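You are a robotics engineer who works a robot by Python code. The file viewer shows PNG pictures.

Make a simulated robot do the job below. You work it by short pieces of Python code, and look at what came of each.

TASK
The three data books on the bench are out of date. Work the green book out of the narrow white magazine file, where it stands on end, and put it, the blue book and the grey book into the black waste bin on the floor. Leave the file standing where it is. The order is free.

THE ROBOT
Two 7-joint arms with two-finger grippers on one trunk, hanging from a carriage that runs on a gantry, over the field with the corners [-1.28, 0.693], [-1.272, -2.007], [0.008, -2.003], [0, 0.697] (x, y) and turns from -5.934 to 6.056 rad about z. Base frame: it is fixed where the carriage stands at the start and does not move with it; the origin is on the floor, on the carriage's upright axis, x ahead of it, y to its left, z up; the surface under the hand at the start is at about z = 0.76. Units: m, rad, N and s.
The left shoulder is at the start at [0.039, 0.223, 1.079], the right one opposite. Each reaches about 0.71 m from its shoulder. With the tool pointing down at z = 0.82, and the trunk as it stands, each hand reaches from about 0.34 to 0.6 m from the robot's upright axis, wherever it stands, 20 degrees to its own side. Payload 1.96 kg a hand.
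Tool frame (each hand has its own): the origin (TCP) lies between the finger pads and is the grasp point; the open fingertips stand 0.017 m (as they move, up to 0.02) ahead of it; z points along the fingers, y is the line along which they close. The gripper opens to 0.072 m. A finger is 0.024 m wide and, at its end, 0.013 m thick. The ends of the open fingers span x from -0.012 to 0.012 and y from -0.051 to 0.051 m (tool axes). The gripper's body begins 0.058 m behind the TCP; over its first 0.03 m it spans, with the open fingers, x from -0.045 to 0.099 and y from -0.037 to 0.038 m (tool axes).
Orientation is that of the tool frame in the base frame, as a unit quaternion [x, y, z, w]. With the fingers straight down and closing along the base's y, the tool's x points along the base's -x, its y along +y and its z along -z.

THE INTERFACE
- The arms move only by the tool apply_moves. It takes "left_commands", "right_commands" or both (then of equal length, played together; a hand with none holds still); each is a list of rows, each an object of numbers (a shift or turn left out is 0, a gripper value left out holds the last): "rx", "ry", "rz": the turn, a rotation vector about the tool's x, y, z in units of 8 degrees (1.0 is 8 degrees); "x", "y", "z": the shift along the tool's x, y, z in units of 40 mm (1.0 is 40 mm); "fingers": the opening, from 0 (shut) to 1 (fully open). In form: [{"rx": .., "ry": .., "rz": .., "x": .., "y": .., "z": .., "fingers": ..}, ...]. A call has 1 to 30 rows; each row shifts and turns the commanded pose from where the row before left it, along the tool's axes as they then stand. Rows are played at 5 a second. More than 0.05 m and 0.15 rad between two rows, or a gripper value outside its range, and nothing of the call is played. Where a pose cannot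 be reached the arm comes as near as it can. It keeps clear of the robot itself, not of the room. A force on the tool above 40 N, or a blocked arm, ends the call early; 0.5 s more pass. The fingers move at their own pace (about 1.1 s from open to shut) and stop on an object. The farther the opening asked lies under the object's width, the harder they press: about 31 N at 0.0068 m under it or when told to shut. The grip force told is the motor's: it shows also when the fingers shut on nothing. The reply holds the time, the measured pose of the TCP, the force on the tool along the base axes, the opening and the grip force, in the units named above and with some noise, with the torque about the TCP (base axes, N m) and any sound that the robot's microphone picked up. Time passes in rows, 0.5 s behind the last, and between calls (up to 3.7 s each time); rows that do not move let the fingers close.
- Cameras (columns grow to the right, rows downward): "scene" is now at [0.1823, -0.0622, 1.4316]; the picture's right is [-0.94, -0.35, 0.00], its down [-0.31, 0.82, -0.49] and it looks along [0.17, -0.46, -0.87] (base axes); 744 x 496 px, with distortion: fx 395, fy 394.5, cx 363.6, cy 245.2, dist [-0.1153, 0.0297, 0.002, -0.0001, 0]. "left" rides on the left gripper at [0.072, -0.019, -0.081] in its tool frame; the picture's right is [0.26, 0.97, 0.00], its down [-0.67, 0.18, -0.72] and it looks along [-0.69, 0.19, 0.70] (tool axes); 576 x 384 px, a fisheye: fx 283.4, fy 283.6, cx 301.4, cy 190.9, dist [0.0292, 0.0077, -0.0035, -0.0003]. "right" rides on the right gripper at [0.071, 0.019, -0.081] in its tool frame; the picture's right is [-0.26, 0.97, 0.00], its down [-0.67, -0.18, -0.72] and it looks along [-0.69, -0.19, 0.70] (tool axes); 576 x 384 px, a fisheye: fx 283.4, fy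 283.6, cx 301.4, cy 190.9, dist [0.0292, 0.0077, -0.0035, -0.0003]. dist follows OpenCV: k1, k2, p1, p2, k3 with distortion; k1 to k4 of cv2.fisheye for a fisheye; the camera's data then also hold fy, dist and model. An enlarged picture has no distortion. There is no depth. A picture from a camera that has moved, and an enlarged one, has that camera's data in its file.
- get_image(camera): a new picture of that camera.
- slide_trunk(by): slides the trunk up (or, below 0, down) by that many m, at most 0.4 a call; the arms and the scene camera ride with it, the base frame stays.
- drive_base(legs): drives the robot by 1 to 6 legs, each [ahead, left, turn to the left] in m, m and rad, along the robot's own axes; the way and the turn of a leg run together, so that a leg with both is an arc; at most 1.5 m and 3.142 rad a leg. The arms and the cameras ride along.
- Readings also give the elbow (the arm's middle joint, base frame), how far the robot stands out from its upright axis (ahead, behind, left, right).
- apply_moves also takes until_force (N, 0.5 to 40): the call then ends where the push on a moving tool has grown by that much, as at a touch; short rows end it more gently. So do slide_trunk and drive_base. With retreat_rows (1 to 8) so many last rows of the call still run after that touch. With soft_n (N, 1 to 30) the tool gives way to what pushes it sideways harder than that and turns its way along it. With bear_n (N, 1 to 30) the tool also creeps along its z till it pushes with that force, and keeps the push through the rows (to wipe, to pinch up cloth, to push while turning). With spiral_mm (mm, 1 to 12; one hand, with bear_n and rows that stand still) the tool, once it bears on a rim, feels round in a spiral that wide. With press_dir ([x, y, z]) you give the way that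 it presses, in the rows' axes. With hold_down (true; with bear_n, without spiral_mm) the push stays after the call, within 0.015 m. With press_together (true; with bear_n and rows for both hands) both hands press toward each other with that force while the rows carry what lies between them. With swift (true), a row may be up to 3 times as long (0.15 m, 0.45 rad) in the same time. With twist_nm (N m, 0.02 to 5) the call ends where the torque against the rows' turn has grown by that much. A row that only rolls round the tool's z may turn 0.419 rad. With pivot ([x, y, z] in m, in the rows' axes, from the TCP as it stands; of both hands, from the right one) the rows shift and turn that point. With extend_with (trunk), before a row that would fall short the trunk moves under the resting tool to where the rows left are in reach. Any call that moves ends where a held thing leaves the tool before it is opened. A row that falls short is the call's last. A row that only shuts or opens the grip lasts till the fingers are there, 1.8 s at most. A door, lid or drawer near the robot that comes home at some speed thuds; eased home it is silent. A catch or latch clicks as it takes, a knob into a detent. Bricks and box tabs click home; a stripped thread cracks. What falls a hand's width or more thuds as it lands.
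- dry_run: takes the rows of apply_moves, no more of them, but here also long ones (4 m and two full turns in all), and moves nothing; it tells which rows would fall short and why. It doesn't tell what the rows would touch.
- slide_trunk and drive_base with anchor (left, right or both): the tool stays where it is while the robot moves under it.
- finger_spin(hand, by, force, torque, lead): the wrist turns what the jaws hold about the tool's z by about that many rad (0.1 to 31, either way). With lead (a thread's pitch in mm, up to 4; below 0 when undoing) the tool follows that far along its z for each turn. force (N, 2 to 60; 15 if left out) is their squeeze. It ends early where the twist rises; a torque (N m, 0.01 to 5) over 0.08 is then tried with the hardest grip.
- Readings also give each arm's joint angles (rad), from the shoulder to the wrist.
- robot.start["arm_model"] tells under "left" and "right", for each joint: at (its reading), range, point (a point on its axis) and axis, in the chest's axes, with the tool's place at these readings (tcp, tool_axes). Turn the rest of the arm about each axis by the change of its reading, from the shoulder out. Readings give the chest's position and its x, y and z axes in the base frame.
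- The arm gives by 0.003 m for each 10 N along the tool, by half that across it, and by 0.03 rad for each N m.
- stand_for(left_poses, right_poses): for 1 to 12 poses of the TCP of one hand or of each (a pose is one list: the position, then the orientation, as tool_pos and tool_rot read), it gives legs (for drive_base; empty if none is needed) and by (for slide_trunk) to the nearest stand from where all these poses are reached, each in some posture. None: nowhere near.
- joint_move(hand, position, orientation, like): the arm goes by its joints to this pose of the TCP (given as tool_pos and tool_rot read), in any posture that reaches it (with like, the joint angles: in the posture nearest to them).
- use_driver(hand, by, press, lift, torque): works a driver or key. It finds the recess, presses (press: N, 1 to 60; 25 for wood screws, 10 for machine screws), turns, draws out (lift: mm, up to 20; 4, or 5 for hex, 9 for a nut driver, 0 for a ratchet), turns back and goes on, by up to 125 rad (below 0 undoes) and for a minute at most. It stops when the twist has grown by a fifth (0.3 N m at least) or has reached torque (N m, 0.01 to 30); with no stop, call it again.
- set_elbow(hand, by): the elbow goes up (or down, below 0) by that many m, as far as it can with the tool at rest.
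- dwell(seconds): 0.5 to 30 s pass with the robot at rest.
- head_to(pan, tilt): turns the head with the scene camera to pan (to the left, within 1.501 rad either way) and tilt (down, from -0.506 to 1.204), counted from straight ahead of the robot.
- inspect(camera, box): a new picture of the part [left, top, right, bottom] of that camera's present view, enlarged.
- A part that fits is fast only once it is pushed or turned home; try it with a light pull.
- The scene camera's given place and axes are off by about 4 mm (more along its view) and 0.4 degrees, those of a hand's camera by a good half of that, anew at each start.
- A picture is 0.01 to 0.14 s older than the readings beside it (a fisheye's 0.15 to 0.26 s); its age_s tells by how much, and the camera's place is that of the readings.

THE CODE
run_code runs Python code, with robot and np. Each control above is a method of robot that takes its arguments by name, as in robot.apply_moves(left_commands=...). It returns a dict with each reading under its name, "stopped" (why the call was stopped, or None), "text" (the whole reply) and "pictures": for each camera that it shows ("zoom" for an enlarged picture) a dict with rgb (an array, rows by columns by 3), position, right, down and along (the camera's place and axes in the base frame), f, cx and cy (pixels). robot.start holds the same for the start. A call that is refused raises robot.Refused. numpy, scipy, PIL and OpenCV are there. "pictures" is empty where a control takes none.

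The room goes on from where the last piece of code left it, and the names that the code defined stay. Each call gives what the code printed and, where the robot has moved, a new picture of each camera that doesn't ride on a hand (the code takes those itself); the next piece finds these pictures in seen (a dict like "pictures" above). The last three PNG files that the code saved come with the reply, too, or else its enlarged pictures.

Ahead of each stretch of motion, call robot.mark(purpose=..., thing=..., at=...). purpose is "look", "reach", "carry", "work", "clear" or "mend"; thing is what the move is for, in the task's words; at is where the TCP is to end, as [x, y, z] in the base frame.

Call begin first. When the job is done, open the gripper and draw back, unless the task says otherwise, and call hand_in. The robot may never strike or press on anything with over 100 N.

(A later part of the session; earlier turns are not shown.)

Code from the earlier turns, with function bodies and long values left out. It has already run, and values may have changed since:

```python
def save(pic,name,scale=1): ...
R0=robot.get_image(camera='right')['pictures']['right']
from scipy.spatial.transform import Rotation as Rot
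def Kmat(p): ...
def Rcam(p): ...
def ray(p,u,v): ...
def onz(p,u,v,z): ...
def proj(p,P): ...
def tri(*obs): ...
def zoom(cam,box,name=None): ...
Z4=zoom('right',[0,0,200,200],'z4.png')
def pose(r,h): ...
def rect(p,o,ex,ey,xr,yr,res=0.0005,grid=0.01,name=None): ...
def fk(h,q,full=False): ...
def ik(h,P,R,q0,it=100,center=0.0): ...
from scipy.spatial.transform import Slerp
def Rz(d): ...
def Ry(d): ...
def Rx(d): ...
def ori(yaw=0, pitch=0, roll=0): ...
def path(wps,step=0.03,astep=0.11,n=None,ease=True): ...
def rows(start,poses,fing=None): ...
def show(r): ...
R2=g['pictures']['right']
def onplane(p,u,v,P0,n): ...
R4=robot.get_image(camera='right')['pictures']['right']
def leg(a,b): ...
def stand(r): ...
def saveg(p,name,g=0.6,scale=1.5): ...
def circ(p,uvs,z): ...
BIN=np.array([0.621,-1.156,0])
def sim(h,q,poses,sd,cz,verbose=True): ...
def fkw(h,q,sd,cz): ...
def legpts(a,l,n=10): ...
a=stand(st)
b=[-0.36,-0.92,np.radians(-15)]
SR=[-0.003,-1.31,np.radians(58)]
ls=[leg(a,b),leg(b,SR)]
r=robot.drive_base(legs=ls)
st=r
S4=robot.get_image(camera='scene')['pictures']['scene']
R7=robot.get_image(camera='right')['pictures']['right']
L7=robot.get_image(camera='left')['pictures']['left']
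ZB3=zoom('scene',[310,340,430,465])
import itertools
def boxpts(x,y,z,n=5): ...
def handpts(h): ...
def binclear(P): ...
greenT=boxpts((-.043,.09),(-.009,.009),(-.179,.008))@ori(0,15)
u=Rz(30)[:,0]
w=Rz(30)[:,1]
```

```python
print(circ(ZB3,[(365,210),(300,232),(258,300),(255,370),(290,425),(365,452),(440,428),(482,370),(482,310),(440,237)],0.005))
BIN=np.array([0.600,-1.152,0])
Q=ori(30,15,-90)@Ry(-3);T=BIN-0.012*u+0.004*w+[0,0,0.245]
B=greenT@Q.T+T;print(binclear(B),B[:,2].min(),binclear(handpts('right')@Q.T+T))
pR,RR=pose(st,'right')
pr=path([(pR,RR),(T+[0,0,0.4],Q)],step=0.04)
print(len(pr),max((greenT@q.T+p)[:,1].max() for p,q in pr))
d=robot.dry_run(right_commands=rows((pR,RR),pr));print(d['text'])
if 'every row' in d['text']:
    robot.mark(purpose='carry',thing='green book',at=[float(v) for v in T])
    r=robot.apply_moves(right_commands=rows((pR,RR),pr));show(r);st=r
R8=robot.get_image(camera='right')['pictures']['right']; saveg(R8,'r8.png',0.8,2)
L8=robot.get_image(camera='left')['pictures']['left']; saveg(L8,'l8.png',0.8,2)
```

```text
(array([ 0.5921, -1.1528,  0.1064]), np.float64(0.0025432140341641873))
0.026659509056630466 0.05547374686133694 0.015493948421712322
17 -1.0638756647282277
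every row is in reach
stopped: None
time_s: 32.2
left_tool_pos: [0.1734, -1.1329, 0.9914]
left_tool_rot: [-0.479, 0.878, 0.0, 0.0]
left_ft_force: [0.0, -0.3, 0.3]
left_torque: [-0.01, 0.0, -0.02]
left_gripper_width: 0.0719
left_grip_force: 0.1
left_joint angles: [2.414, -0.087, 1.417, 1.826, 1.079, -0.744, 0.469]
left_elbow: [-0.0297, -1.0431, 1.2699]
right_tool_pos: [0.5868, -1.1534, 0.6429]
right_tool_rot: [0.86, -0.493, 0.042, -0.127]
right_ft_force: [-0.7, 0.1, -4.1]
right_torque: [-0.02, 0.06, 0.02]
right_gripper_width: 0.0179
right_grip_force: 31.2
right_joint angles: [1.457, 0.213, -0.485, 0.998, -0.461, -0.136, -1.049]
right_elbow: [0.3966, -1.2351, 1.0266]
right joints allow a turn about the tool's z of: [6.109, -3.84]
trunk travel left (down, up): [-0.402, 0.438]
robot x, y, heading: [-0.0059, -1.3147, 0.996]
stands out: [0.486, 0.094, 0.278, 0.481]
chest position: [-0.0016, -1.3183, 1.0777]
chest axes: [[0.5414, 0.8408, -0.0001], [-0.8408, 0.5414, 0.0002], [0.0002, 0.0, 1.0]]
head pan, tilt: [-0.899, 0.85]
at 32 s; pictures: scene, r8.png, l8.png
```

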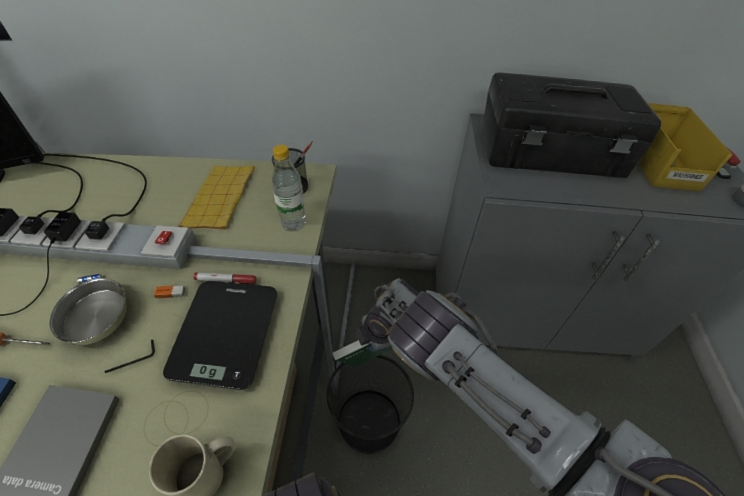

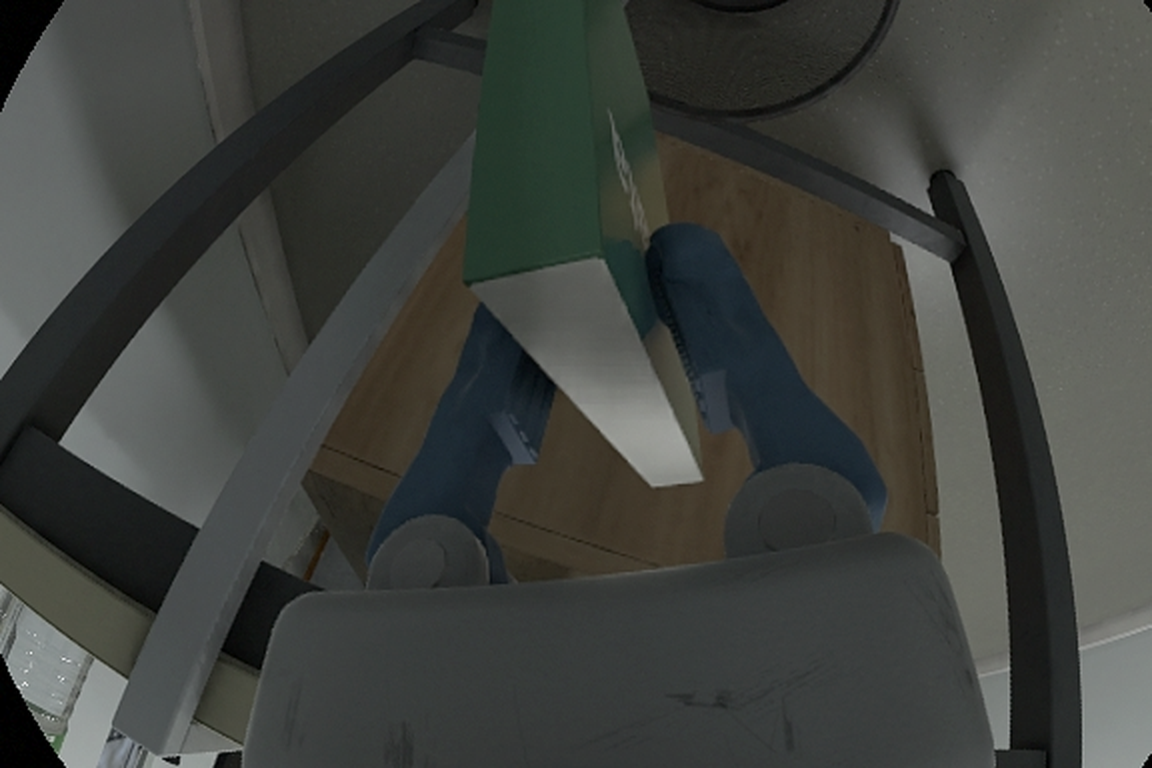

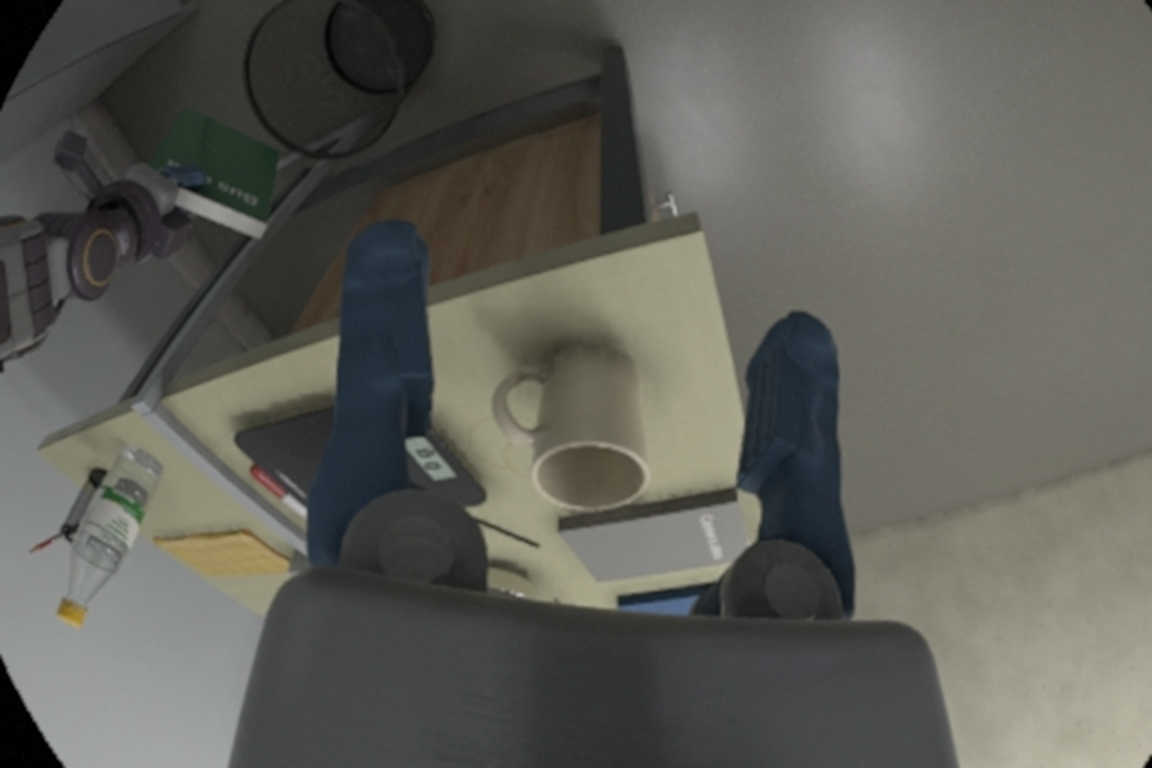

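```python
def toolcam(p,h):
    s=1 if h=='right' else -1
    c=dict(p);c['position']=np.array([0.071,0.0172 if s>0 else -0.019,-0.081]);M=np.array([[-0.2612*s,-0.6743,-0.6906],[0.9653,-0.1825*s,-0.187*s],[0,-0.7156,0.6985]])
    c['right'],c['down'],c['along']=M.T;return c
for nm,p,uvs in (('before',R7,[(604,218),(706,502)]),('now',R8,[(604,258),(703,481)])):
    c=toolcam(p,'right');A,Bc=[onplane(c,a/2,b/2,[0,0.009,0],np.array([0,1,0])) for a,b in uvs]
    ex_=(Bc-A)
    print(nm,A,Bc,np.degrees(np.arctan2(ex_[2],-ex_[0])))
for nm,p,uvs in (('before',R7,[(470,250),(653,509)]),('now',R8,[(466,284),(652,487)])):
    c=toolcam(p,'right');A,Bc=[onplane(c,a/2,b/2,[0,-0.009,0],np.array([0,1,0])) for a,b in uvs]
    ex_=(Bc-A)
    print(nm,A,Bc,np.degrees(np.arctan2(ex_[2],-ex_[0])))
ex_/=np.linalg.norm(ex_);ez_=np.array([ex_[2],0,-ex_[0]])
g=boxpts((0,0.133),(0,0.018),(0,0.187));greenT=A+g[:,:1]*ex_+g[:,1:2]*np.array([0,1,0])+g[:,2:]*ez_
pR,RR=pose(st,'right')
for dz in (0.2,0.3,0.39,0.4):
    B=greenT@RR.T+pR-[0,0,dz];print(dz,binclear(B),B[:,2].min(),binclear(handpts('right')@RR.T+pR-[0,0,dz]))
for uv in [(660,100),(740,117),(830,88),(880,35)]: P=onz(R8,uv[0]/2,uv[1]/2,0.275);print(P,np.linalg.norm((P-BIN)[:2]))
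```

```text
before [ 0.0402  0.009  -0.0239] [-0.0849  0.009   0.0146] 17.123021581747455
now [ 0.0403  0.009  -0.0324] [-0.0832  0.009   0.0217] 23.62731868178908
before [ 0.0387 -0.009  -0.0205] [-0.0896 -0.009   0.018 ] 16.711343467430357
now [ 0.0373 -0.009  -0.0261] [-0.0904 -0.009   0.0273] 22.71550258918035
0.2 0.028979647158738766 0.2506058268788729 0.15376920738289968
0.3 0.017473667076184644 0.15060582687887292 0.08290057089619873
0.39 0.012019424895283458 0.06060582687887289 0.02311890108998191
0.4 0.011413397986294437 0.050605826878872884 0.013450646940774157
[ 0.5975 -1.0327  0.275 ] 0.11931162664018784
[ 0.5321 -1.0445  0.275 ] 0.1271817912620783
[ 0.4782 -1.0994  0.275 ] 0.13264703230995892
[ 0.4643 -1.156   0.275 ] 0.1357217838887296
at 32 s; pictures: none, as the robot has not moved
```

```python
BIN=np.array([0.595,-1.151,0])
Q=RR@Ry(-5);T=np.array([0.581,-1.150,0.252])
B=greenT@Q.T+T;cb,ch=binclear(B),binclear(handpts('right')@Q.T+T);print(cb,B[:,2].min(),ch)
if cb>0.015 and ch>0.01:
    r=robot.apply_moves(right_commands=rows((pR,RR),path([(pR,RR),(np.r_[T[:2],pR[2]],Q)],n=2)))
    r=robot.slide_trunk(by=float(T[2]-r['right_tool_pos'][2]));show(r);st=r
    R9=robot.get_image(camera='right')['pictures']['right']; saveg(R9,'r9.png',0.7,2)
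    L9=robot.get_image(camera='left')['pictures']['left']; saveg(L9,'l9.png',0.7,2)
```

```text
0.024949960728574277 0.06244531852074439 0.013266053932725941
stopped: None
time_s: 38.4
left_tool_pos: [0.1735, -1.1322, 0.5991]
left_tool_rot: [-0.479, 0.878, 0.0, 0.0]
left_ft_force: [0.0, -0.9, 0.2]
left_torque: [-0.01, 0.01, -0.01]
left_gripper_width: 0.0719
left_grip_force: 0.1
left_joint angles: [2.412, -0.087, 1.417, 1.827, 1.077, -0.744, 0.469]
left_elbow: [-0.0323, -1.0481, 0.8751]
right_tool_pos: [0.5812, -1.1509, 0.2521]
right_tool_rot: [0.861, -0.487, 0.006, -0.146]
right_ft_force: [0.3, -0.1, -2.1]
right_torque: [-0.01, 0.07, 0.0]
right_gripper_width: 0.0179
right_grip_force: 31.3
right_joint angles: [1.454, 0.246, -0.48, 0.995, -0.543, -0.094, -1.072]
right_elbow: [0.4016, -1.239, 0.63]
trunk travel left (down, up): [-0.009, 0.831]
robot x, y, heading: [-0.0059, -1.3147, 0.996]
stands out: [0.486, 0.094, 0.278, 0.482]
chest position: [-0.0027, -1.3199, 0.6862]
chest axes: [[0.5414, 0.8408, -0.0002], [-0.8408, 0.5414, 0.0], [0.0001, 0.0001, 1.0]]
head pan, tilt: [-0.899, 0.85]
at 38 s; pictures: scene, r9.png, l9.png
```

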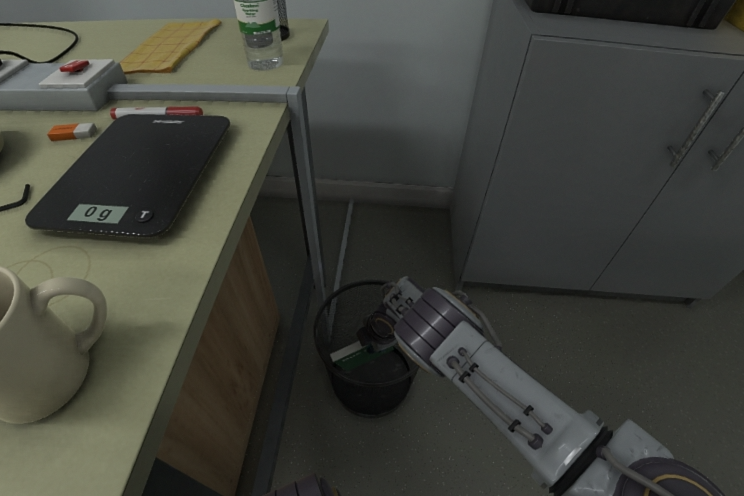

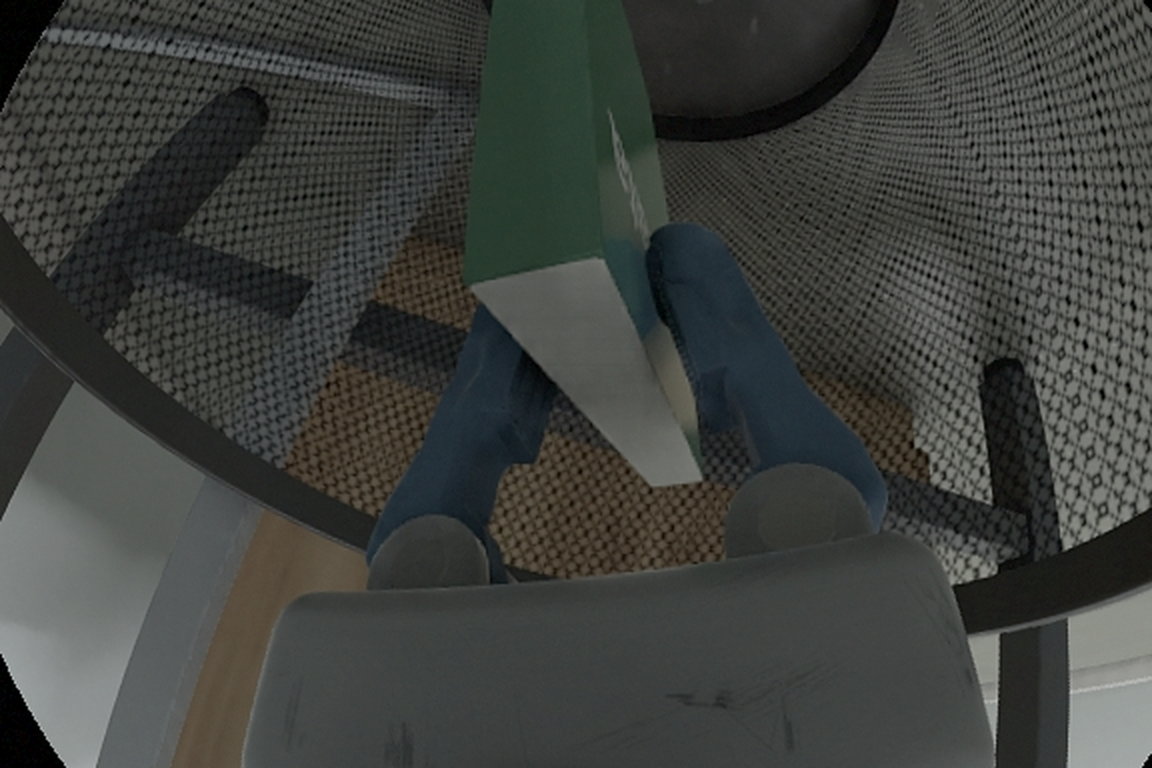

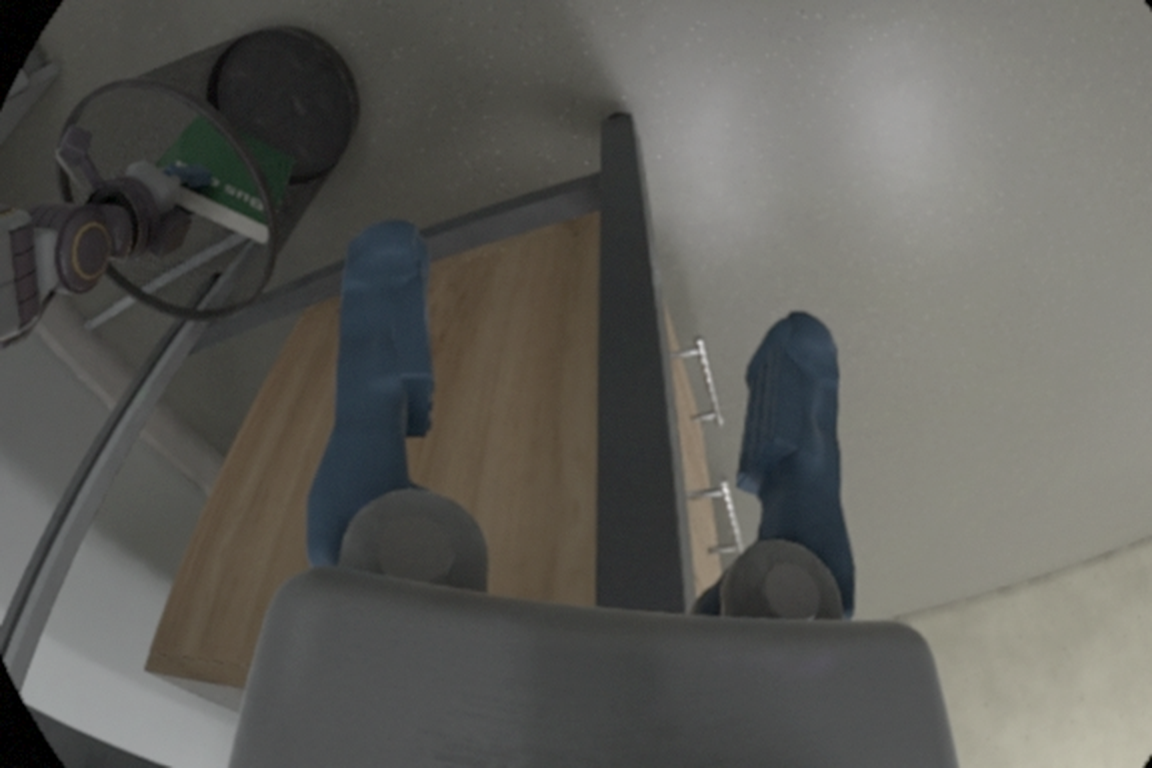

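```python
S5=seen['scene']
print(circ(L9,[(a/2,b/2) for a,b in [(130,83),(200,108),(255,170),(274,245),(240,304),(190,314),(125,283),(64,185),(75,113)]],0.275))
robot.mark(purpose='clear',thing='green book',at=[0.581,-1.151,0.60])
r=robot.apply_moves(right_commands=[{'fingers':1.0}]);print(r['text'])
r=robot.slide_trunk(by=0.35);show(r);st=r
ZL=zoom('left',[80,0,220,100]);saveg(ZL,'zl.png',0.6,1)
ZB3=zoom('scene',[310,340,430,465]);saveg(ZB3,'zb3.png',0.6,1)
ZR=zoom('right',[200,0,460,90]);saveg(ZR,'zr.png',0.6,1)
```

```text
(array([ 0.6052, -1.1524,  0.1271]), np.float64(0.0016132223493416087))
time_s: 39.8
left_tool_pos: [0.1736, -1.1321, 0.5986]
left_tool_rot: [-0.479, 0.878, 0.0, 0.0]
left_ft_force: [0.4, -0.2, -0.2]
left_mean force: [-0.11, -0.02, -0.27]
left_torque: [-0.03, 0.0, -0.03]
left_gripper_width: 0.0719
left_grip_force: 0.0
left_joint angles: [2.41, -0.087, 1.417, 1.827, 1.077, -0.742, 0.471]
left_elbow: [-0.0323, -1.0481, 0.8751]
right_tool_pos: [0.581, -1.1497, 0.2524]
right_tool_rot: [0.861, -0.487, 0.006, -0.146]
right_ft_force: [0.4, 0.1, 0.1]
right_mean force: [-0.11, 0.02, -0.67]
right_torque: [-0.02, -0.01, 0.02]
right_gripper_width: 0.0718
right_grip_force: 0.1
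right_joint angles: [1.454, 0.246, -0.478, 0.993, -0.541, -0.096, -1.07]
right_elbow: [0.4016, -1.239, 0.63]
right joints allow a turn about the tool's z of: [6.109, -4.363]
trunk travel left (down, up): [-0.009, 0.831]
robot x, y, heading: [-0.0059, -1.3147, 0.996]
stands out: [0.511, 0.094, 0.278, 0.482]
chest position: [-0.0026, -1.3197, 0.6862]
chest axes: [[0.5414, 0.8408, 0.0], [-0.8408, 0.5414, 0.0], [0.0, 0.0, 1.0]]
head pan, tilt: [-0.899, 0.85]
stopped: None
time_s: 44.5
left_tool_pos: [0.1752, -1.1335, 0.9467]
left_tool_rot: [-0.479, 0.878, 0.0, 0.0]
left_ft_force: [-0.5, -0.2, -1.2]
left_torque: [0.01, 0.02, 0.01]
left_gripper_width: 0.0719
left_grip_force: 0.2
left_joint angles: [2.412, -0.087, 1.415, 1.827, 1.075, -0.742, 0.471]
left_elbow: [-0.0302, -1.0468, 1.2251]
right_tool_pos: [0.5821, -1.1511, 0.6006]
right_tool_rot: [0.861, -0.487, 0.006, -0.146]
right_ft_force: [-0.7, 0.0, -0.4]
right_torque: [-0.01, 0.0, -0.03]
right_gripper_width: 0.0718
right_grip_force: 0.1
right_joint angles: [1.454, 0.248, -0.478, 0.993, -0.543, -0.096, -1.07]
right_elbow: [0.4037, -1.2412, 0.9821]
trunk travel left (down, up): [-0.359, 0.481]
robot x, y, heading: [-0.0059, -1.3147, 0.996]
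stands out: [0.511, 0.094, 0.278, 0.482]
chest position: [-0.003, -1.3188, 1.0345]
chest axes: [[0.5414, 0.8408, 0.0], [-0.8408, 0.5414, 0.0], [0.0, 0.0, 1.0]]
head pan, tilt: [-0.899, 0.85]
at 44 s; pictures: scene, zl.png, zb3.png, zr.png
```

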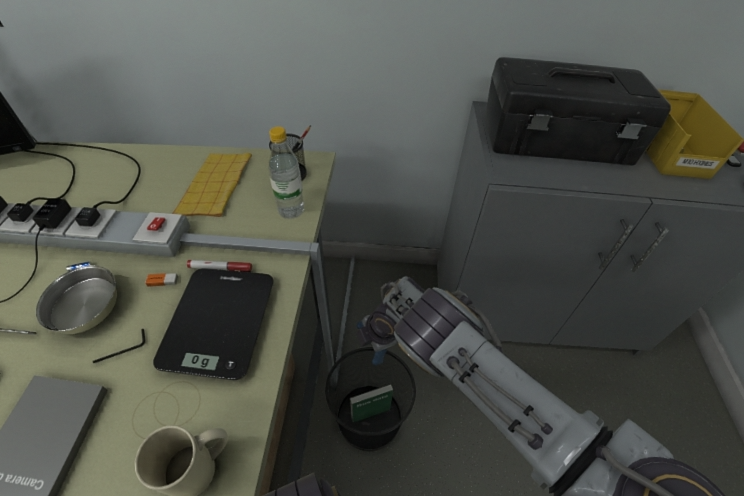

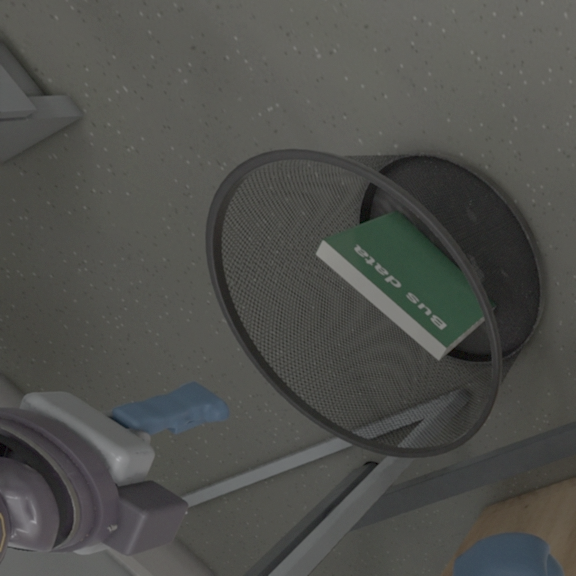

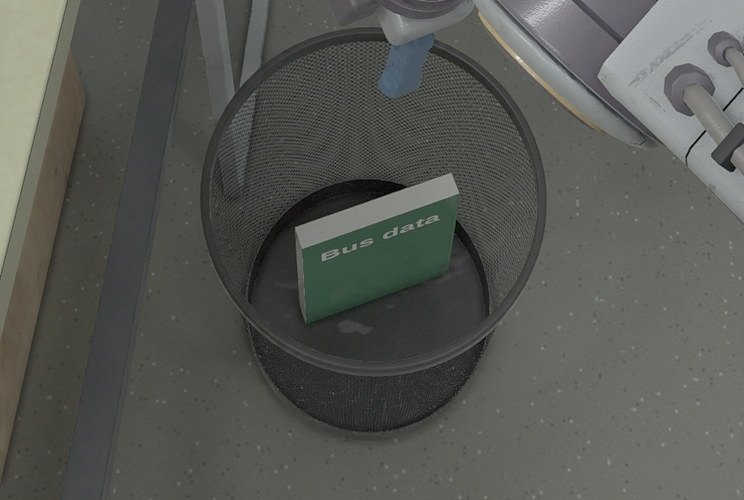

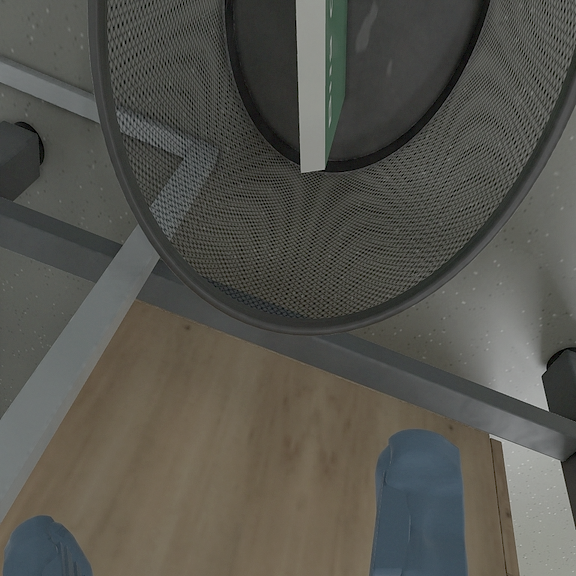

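```python
print(tri((ZB3,301,249),(ZL,447,349),(ZR,326,169)),tri((ZB3,459,194),(ZL,324,239)),tri((ZB3,296,227),(ZL,439,360),(ZR,301,172)),tri((ZB3,452,173),(ZL,316,254)))
print(onz(ZB3,306,322,0.005),onz(ZB3,449,271,0.005))
cz=1.035
SP=[-0.10,-0.537,0.0];SG=[-0.38,-0.537,0.0]
YB={'left':-0.429,'right':-0.645};SGN={'left':1,'right':-1}
def rel(P,Q,s0,s1): # pose at stand s0 -> the same arm pose at stand s1
    M=Rz(np.degrees(s1[2]-s0[2]));return M@(np.array(P)-[s0[0],s0[1],0])+[s1[0],s1[1],0],M@Q
now=stand(st);plan={}
for h in ('left','right'):
    print(h)
    P,Q=rel([0.345,YB[h],0.94],ori(0,8),SP,now);print(P)
    p0,Q0=pose(st,h)
    wp=[(p0,Q0),(P,Q)] if h=='left' else [(p0,Q0),(np.array([0.46,-1.12,0.84]),Slerp([0,1],Rot.from_matrix([Q0,Q]))(0.6).as_matrix()),(P,Q)]
    plan[h]=path(wp,n=14)
    q=sim(h,st[h+'_joint angles'],plan[h],now,cz,False)
    a=(np.array([0.345,YB[h],0.94]),ori(0,8));b=(np.array([0.372,YB[h],0.783]),ori(0,3));c=(np.array([0.285,YB[h],0.783]),ori(0,3))
    q=sim(h,q,path([a,b]),SP,cz,False);q=sim(h,q,path([b,c]),SP,cz,False)
    e=(np.array([0.325,YB[h],0.84]),ori(0,90,90*SGN[h]))
    q=sim(h,q,path([c,(np.array([0.30,YB[h],0.83]),ori(0,15,5*SGN[h])),e]),SP,cz,False)
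    e2=rel(*e,SP,SG);f1=(np.array([0.05,YB[h],0.771]),e[1]);f2=(np.array([0.115,YB[h],0.771]),e[1])
    q=sim(h,q,path([e2,f1]),SG,cz,False);q=sim(h,q,path([f1,f2]),SG,cz,False)
d=robot.dry_run(**{h+'_commands':rows(pose(st,h),plan[h]) for h in plan});print(d['text'])
```

```text
(array([ 0.5744, -1.1006,  0.1965]), [0.0019, 0.0024, 0.0038]) (array([ 0.6284, -1.2212,  0.2013]), [0.0001, 0.0001]) (array([ 0.5911, -1.0938,  0.1959]), [0.0011, 0.0022, 0.0031]) (array([ 0.6432, -1.2141,  0.2059]), [0.0003, 0.0003])
[ 0.5765 -1.0986  0.005 ] [ 0.6332 -1.2228  0.005 ]
left
[ 0.1471 -0.8862  0.94  ]
  worst 0.0 margin 0.32 [ 2.41  0.13  0.79  1.55  0.92 -0.7  -0.2 ] elbow [-0.0789 -0.9971  1.2155]
  worst 0.0 margin 0.44 [ 1.97  0.03  0.67  1.3   0.77 -0.55 -0.23] elbow [ 0.1889 -0.3225  1.1167]
  worst 0.0 margin 0.47 [ 2.08  0.2   0.79  1.81  0.81 -0.29 -0.03] elbow [ 0.1763 -0.283   1.1439]
  worst 0.0687 margin 0.0 [ 1.94 -0.4   0.39  1.91  1.47  1.08 -0.29] elbow [ 0.1692 -0.4258  1.0959]
  worst 0.0696 margin 0.0 [ 1.53 -0.4   0.26  1.5   1.47  1.2  -0.36] elbow [-0.1041 -0.4227  0.999 ]
  worst 0.0461 margin 0.0 [ 1.49 -0.4   0.23  1.36  1.47  1.2  -0.38] elbow [-0.1057 -0.4219  0.988 ]
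right
[ 0.3287 -1.0031  0.94  ]
  worst 0.0 margin 0.28 [ 2.61 -0.12  0.31  1.64  0.14 -0.83  0.21] elbow [ 0.2544 -1.2554  1.2442]
  worst 0.0 margin 0.29 [ 2.08 -0.1   0.37  1.37  0.36 -0.64  0.04] elbow [ 0.178  -0.7233  1.1385]
  worst 0.0 margin 0.33 [ 2.22  0.03  0.54  1.84  0.5  -0.36  0.11] elbow [ 0.1626 -0.7543  1.1733]
  worst 0.0687 margin 0.0 [ 1.94 -0.4   0.39  1.91  1.47  1.08 -0.29] elbow [ 0.1692 -0.6482  1.096 ]
  worst 0.0696 margin 0.0 [ 1.53 -0.4   0.26  1.5   1.47  1.2  -0.36] elbow [-0.1041 -0.6513  0.9991]
  worst 0.0462 margin 0.0 [ 1.49 -0.4   0.23  1.36  1.47  1.2  -0.38] elbow [-0.1057 -0.6521  0.988 ]
every row is in reach
at 44 s; pictures: scene
```

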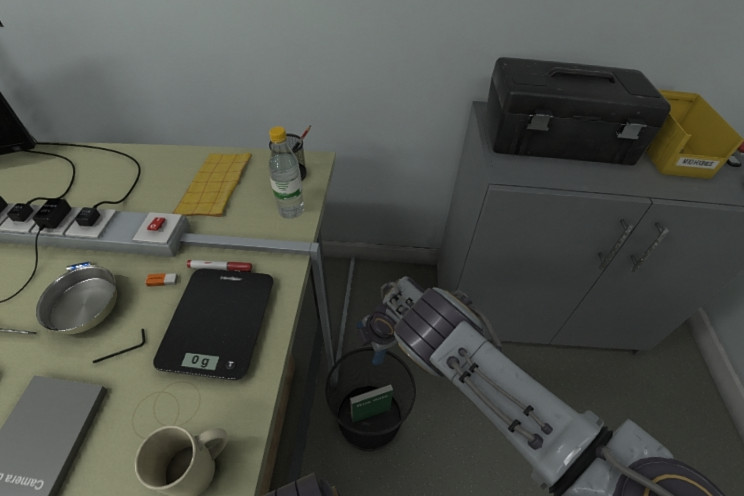

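```python
SG=[-0.48,-0.537,0.0];SL=[-0.003,-1.34,np.radians(-32)];SR=[-0.003,-1.315,np.radians(56)]
BIN=np.array([0.602,-1.152,0]);u=Rz(24.5)[:,0];w=Rz(24.5)[:,1]
for h in ('left','right'):
    print(h)
    q=sim(h,st[h+'_joint angles'],plan[h],now,cz,False)
    a=(np.array([0.345,YB[h],0.94]),ori(0,8));b=(np.array([0.372,YB[h],0.783]),ori(0,3));c=(np.array([0.285,YB[h],0.783]),ori(0,3))
    e=(np.array([0.295,YB[h],0.83]),ori(0,3))
    q=sim(h,q,path([a,b,c,e]),SP,cz,False)
    Qh=ori(0,90,90*SGN[h])
    e2=rel(*e,SP,SG);f1=(np.array([0.05,YB[h],0.771]),Qh);f2=(np.array([0.115,YB[h],0.771]),Qh)
    q=sim(h,q,path([e2,f1]),SG,cz,False);q=sim(h,q,path([f1,f2]),SG,cz,False)
    g1=(np.array([0.10,YB[h],0.81]),Qh);g2=(np.array([-0.03,YB[h]+0.04*SGN[h],0.80]),ori(0,15,90*SGN[h]))
    q=sim(h,q,path([f2,g1,g2]),SG,cz,False)
    S_=SL if h=='left' else SR
    k0=rel(*g2,SG,S_);print('   at bin stand',k0[0],rel(*g2,SG,SL)[0],rel(*g2,SG,SR)[0])
    q=sim(h,q,path([k0,(BIN-0.045*u+[0,0,0.6],ori(24.5,8,90*SGN[h]))]),S_,cz,False)
```

```text
left
  worst 0.0 margin 0.32 [ 2.41  0.13  0.79  1.55  0.92 -0.7  -0.2 ] elbow [-0.0789 -0.9971  1.2155]
  worst 0.0 margin 0.44 [ 2.19  0.21  0.82  1.79  0.86 -0.42 -0.05] elbow [ 0.1619 -0.2798  1.1701]
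  worst 0.0 margin 0.11 [ 1.56 -0.19  0.42  1.37  1.    1.37 -1.01] elbow [-0.1867 -0.3754  1.0067]
  worst 0.0 margin 0.15 [ 1.53 -0.25  0.2   1.08  0.57  1.11 -1.27] elbow [-0.1905 -0.3854  0.9981]
  worst 0.0 margin 0.18 [ 2.12  0.27  0.7   1.73  0.75 -0.16 -1.74] elbow [-0.2104 -0.2622  1.15  ]
   at bin stand [ 0.457 -1.453  0.8  ] [ 0.457 -1.453  0.8  ] [ 0.1259 -0.8592  0.8   ]
  worst 0.0 margin 0.69 [ 1.53  0.74  0.44  1.17  0.45 -0.2  -1.49] elbow [ 0.4065 -1.1372  1.002 ]
right
  worst 0.0 margin 0.28 [ 2.61 -0.12  0.31  1.64  0.14 -0.83  0.21] elbow [ 0.2544 -1.2554  1.2442]
  worst 0.0 margin 0.28 [ 2.33  0.07  0.59  1.83  0.55 -0.49  0.08] elbow [ 0.146  -0.7631  1.197 ]
  worst 0.0 margin 0.1 [ 1.56 -0.19  0.42  1.37  1.    1.37 -1.  ] elbow [-0.1867 -0.6986  1.0067]
  worst 0.0 margin 0.15 [ 1.53 -0.25  0.2   1.08  0.57  1.11 -1.27] elbow [-0.1904 -0.6886  0.9983]
  worst 0.0 margin 0.18 [ 2.12  0.27  0.69  1.73  0.75 -0.16 -1.74] elbow [-0.2104 -0.8118  1.1501]
   at bin stand [ 0.3713 -1.0247  0.8   ] [ 0.3002 -1.704   0.8   ] [ 0.3713 -1.0247  0.8   ]
  worst 0.0 margin 0.69 [ 1.51  0.56  0.43  1.08  0.4  -0.26 -1.77] elbow [ 0.4366 -1.2922  0.9957]
at 44 s; pictures: none, as the robot has not moved
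```

```python
def both(plan,fing=None,**kw):
    global st
    cmd={h+'_commands':rows(pose(st,h),plan[h],fing.get(h) if isinstance(fing,dict) else fing) for h in plan}
    d=robot.dry_run(**cmd)
    if 'every row' not in d['text']: raise RuntimeError(d['text'])
    st=robot.apply_moves(**cmd,**kw);return st
def brief(r):
    print('t',r['time_s'],'stopped',r['stopped'],'stand',stand(r),'cz',r['chest position'][2])
    for h in ('left','right'): print(' ',h,r[h+'_tool_pos'],r[h+'_tool_rot'],'F',r[h+'_ft_force'],'T',r[h+'_torque'],'w',r[h+'_gripper_width'],r[h+'_grip_force'],r[h+'_joint angles'])
    for k in r:
        if k not in robot.start and 'joints allow' not in k: print('  ',k,r[k])
robot.mark(purpose='reach',thing='blue book and grey book',at=[0.372,-0.429,0.783])
r=both(plan);brief(r)
if not r['stopped']:
    a=stand(st);l=leg(a,SP);print(legpts(a,l,5))
    r=robot.drive_base(legs=[l]);brief(r)
    st=robot.head_to(pan=0.0,tilt=1.12)
    S6=robot.get_image(camera='scene')['pictures']['scene'];save(S6,'s6.png',2)
    R10=robot.get_image(camera='right')['pictures']['right']; save(R10,'r10.png',2)
    L10=robot.get_image(camera='left')['pictures']['left']; save(L10,'l10.png',2)
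```

```text
t 47.7 stopped None stand [-0.0031 -1.3187  0.9987] cz 1.035
  left [0.1454, -0.8863, 0.9408] [-0.477, 0.876, 0.032, 0.06] F [0.0, 0.6, -0.7] T [0.02, 0.04, -0.01] w 0.0719 0.1 [2.377, 0.164, 0.852, 1.536, 1.0, -0.677, -0.244]
  right [0.3279, -1.0036, 0.9414] [-0.479, 0.875, 0.035, 0.063] F [0.1, -0.3, -0.6] T [0.0, -0.01, 0.0] w 0.0718 0.0 [2.648, -0.23, 0.157, 1.648, -0.131, -0.82, 0.358]
[[-0.0031 -1.3187  0.9987]
 [-0.085  -1.1766  0.799 ]
 [-0.1371 -1.0211  0.5992]
 [-0.1572 -0.8583  0.3995]
 [-0.1447 -0.6948  0.1997]
 [-0.1    -0.537   0.    ]]
t 51.9 stopped None stand [-0.0922 -0.5359 -0.0156] cz 1.036
  left [0.354, -0.4333, 0.9422] [0.008, 0.998, 0.0, 0.069] F [-0.5, -0.4, -0.2] T [0.01, 0.01, 0.01] w 0.0719 0.0 [2.377, 0.164, 0.852, 1.538, 1.0, -0.677, -0.244]
  right [0.351, -0.6487, 0.9421] [0.006, 0.997, 0.002, 0.074] F [-0.1, -0.7, -0.6] T [-0.01, -0.04, -0.04] w 0.0718 0.0 [2.648, -0.229, 0.157, 1.649, -0.133, -0.819, 0.356]
   cut short leg 1
at 54 s; pictures: scene, s6.png, r10.png, l10.png
```

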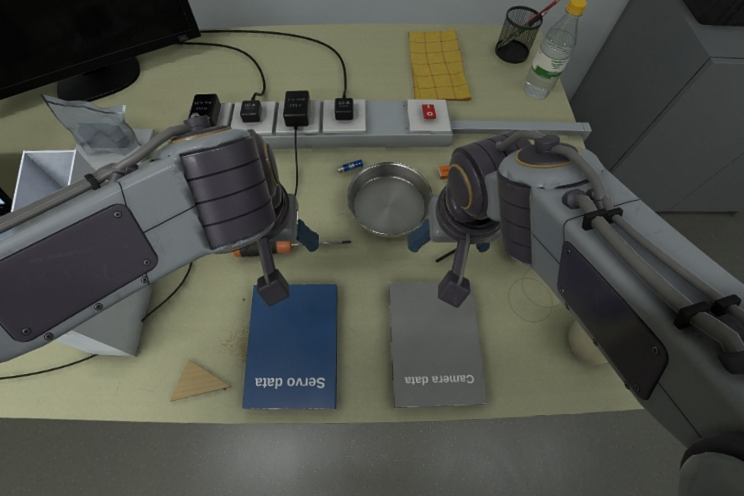

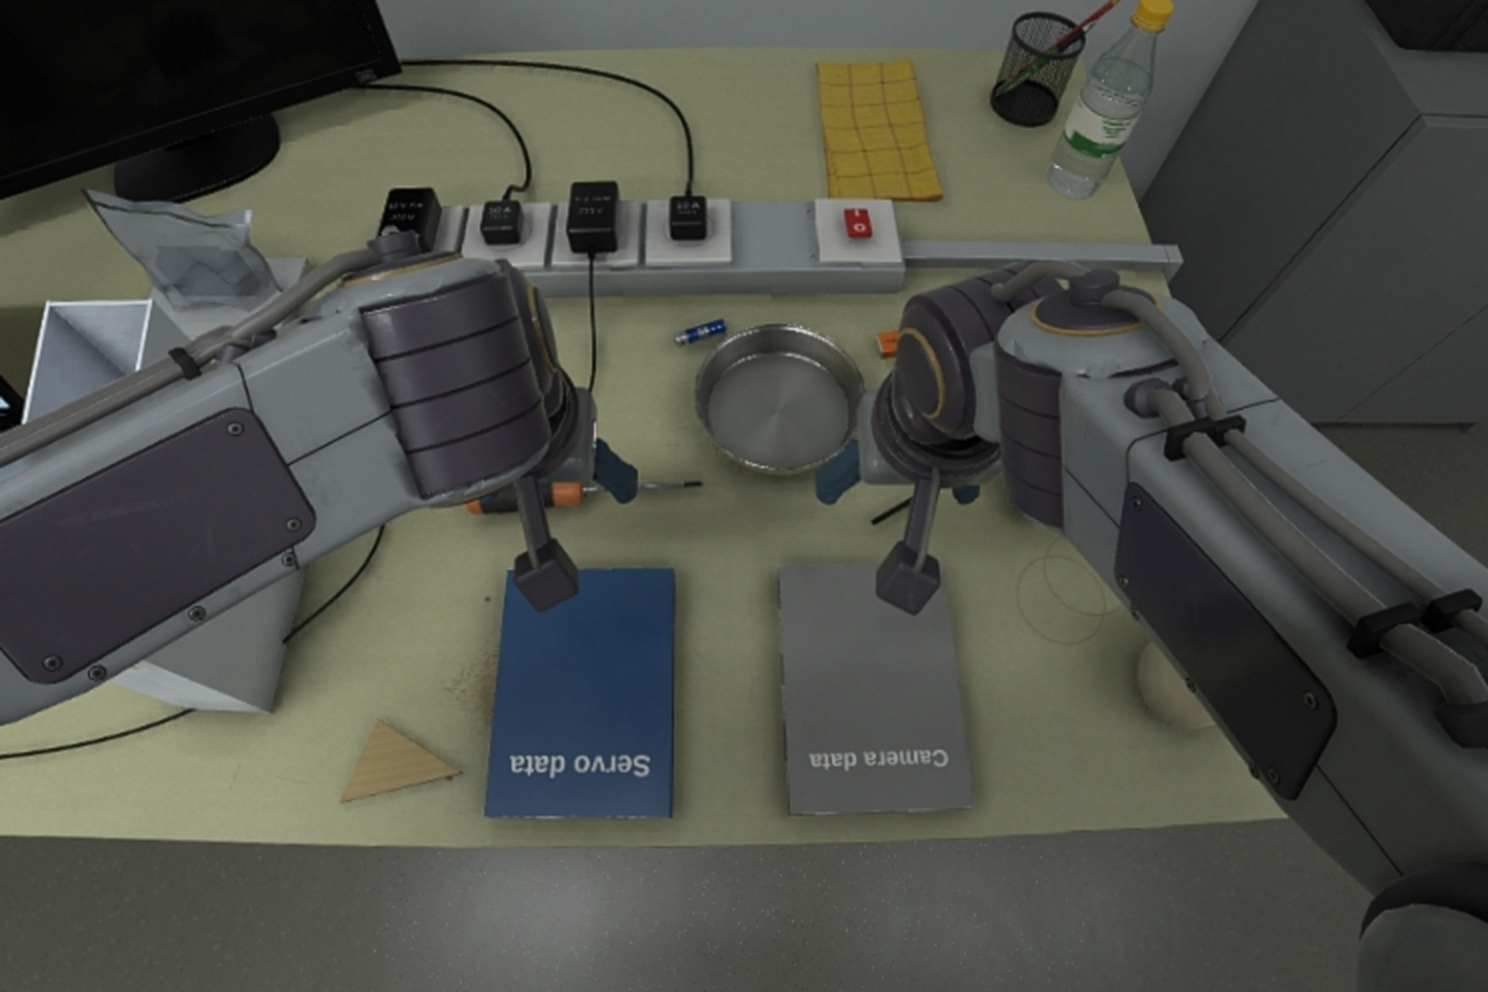

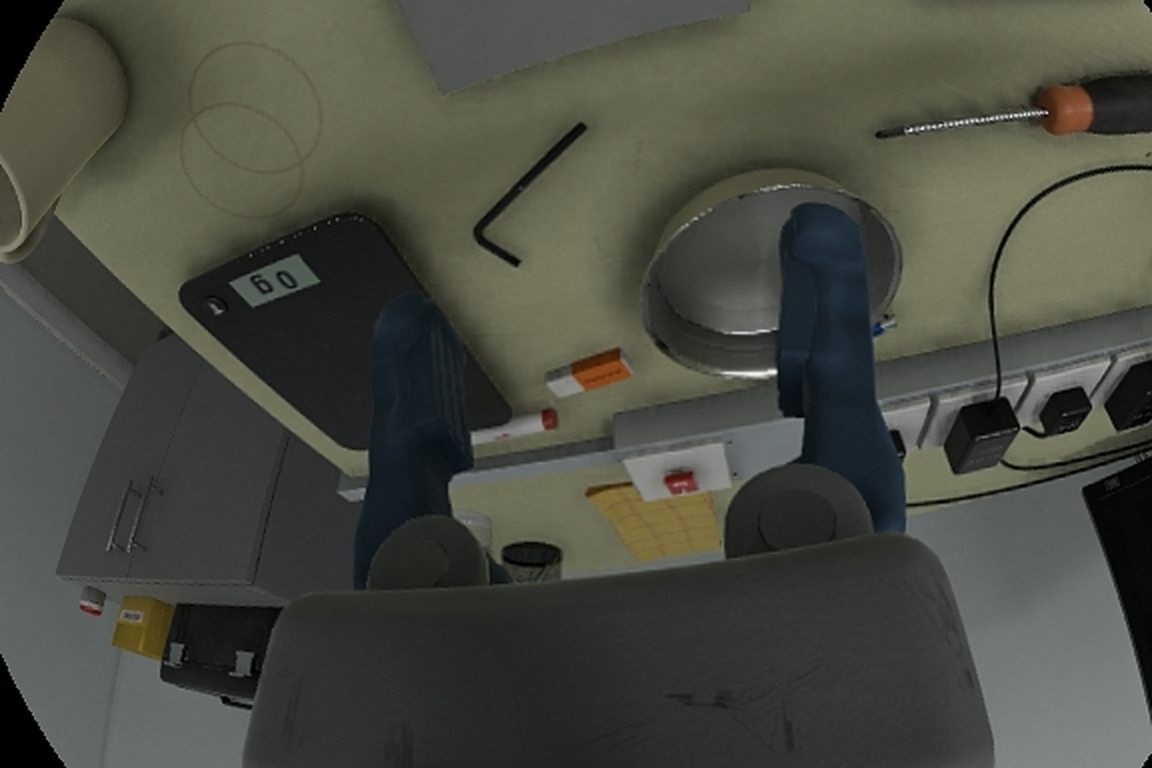

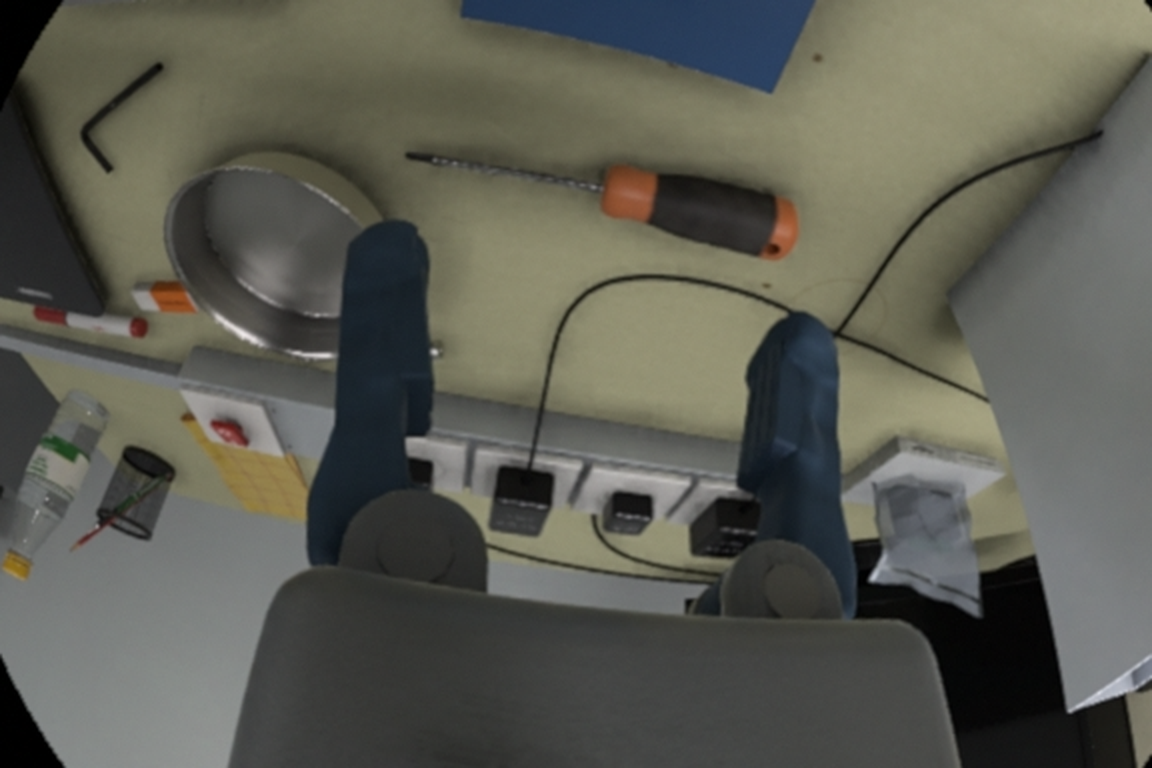

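```python
H=lambda p,a,b:(p,(a-0.5)/2,(b-0.5)/2)
print('hex tip',tri(H(R10,583,126),H(L10,160,67)),tri(H(R10,583,126),H(L10,160,67),H(S6,873,521)))
print('hex end',tri(H(R10,519,264),H(L10,110,170)))
print('driver tip',tri(H(R10,877,134),H(L10,406,156)))
print('spot',tri(H(L10,818,58),H(R0,651,140),H(R2,296,101),H(R4,269,89)))
print('spot2',tri(H(L10,766,285),H(R10,1149,154)))
for z in (0.779,):
    print('blue S',[onz(*H(S6,*uv),z)[:2] for uv in [(508,570),(675,568),(672,816),(485,815)]])
    print('grey S',[onz(*H(S6,*uv),z)[:2] for uv in [(779,567),(945,565),(972,807),(791,813)]])
    print('blue L',[onz(*H(L10,*uv),z)[:2] for uv in [(772,94),(461,17)]])
    print('grey R',[onz(*H(R10,*uv),z)[:2] for uv in [(750,10),(444,94)]])
print('blue far left',tri(H(L10,772,94),H(R0,629,185),H(R2,282,146)),'grey far right',tri(H(R10,444,94),(Z4,345,528),H(R2,51,293)))
print('edge',[onz(*H(S6,*uv),0.761)[:2] for uv in [(300,845),(730,847),(1200,824)]])
```

```text
hex tip (array([ 0.3963, -0.6648,  0.7629]), [0.0022, 0.0022]) (array([ 0.3986, -0.6676,  0.7602]), [0.0038, 0.0014, 0.0029])
hex end (array([ 0.4683, -0.7257,  0.7647]), [0.0017, 0.0017])
driver tip (array([ 0.4323, -0.5202,  0.7676]), [0.0025, 0.0025])
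spot (array([ 0.3335, -0.3429,  0.7569]), [0.0026, 0.0021, 0.0005, 0.001])
spot2 (array([ 0.4691, -0.3088,  0.7652]), [0.0017, 0.0017])
blue S [array([ 0.3532, -0.3639]), array([ 0.3532, -0.501 ]), array([ 0.1626, -0.5007]), array([ 0.1634, -0.3643])]
grey S [array([ 0.3526, -0.5856]), array([ 0.3517, -0.7224]), array([ 0.1632, -0.7191]), array([ 0.1632, -0.5865])]
blue L [array([ 0.3536, -0.3631]), array([ 0.3541, -0.4973])]
grey R [array([ 0.3501, -0.582 ]), array([ 0.3503, -0.7142])]
blue far left (array([ 0.3521, -0.3621,  0.7744]), [0.0029, 0.0024, 0.0006]) grey far right (array([ 0.3521, -0.7168,  0.7723]), [0.0006, 0.0013, 0.0006])
edge [array([ 0.1405, -0.2185]), array([ 0.1412, -0.5422]), array([ 0.1428, -0.9015])]
at 54 s; pictures: none, as the robot has not moved
```

```python
YB={'left':-0.430,'right':-0.650}
plan={h:path([pose(st,h),(np.array([0.373,YB[h],0.83]),ori(0,1)),(np.array([0.374,YB[h],0.783]),ori(0,0))],n=8) for h in YB}
robot.mark(purpose='reach',thing='blue book and grey book',at=[0.374,-0.430,0.783])
r=both(plan);brief(r)
R11=robot.get_image(camera='right')['pictures']['right']; save(R11,'r11.png',2)
L11=robot.get_image(camera='left')['pictures']['left']; save(L11,'l11.png',2)
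ZQ=zoom('right',[470,60,576,260]);saveg(ZQ,'zq.png',0.7,1)
```

```text
t 56.3 stopped None stand [-0.0929 -0.5368 -0.015 ] cz 1.0346
  left [0.3751, -0.4288, 0.7838] [0.002, 1.0, -0.001, 0.0] F [-0.4, 0.6, 0.7] T [0.04, -0.01, 0.02] w 0.0719 0.2 [1.958, 0.059, 0.695, 1.292, 0.822, -0.586, -0.271]
  right [0.3729, -0.6506, 0.7824] [0.003, 1.0, -0.001, 0.0] F [-0.5, 0.5, 0.8] T [0.01, -0.04, -0.01] w 0.0718 0.1 [2.112, -0.26, 0.077, 1.367, -0.087, -0.723, 0.312]
at 56 s; pictures: scene, r11.png, l11.png, zq.png
```

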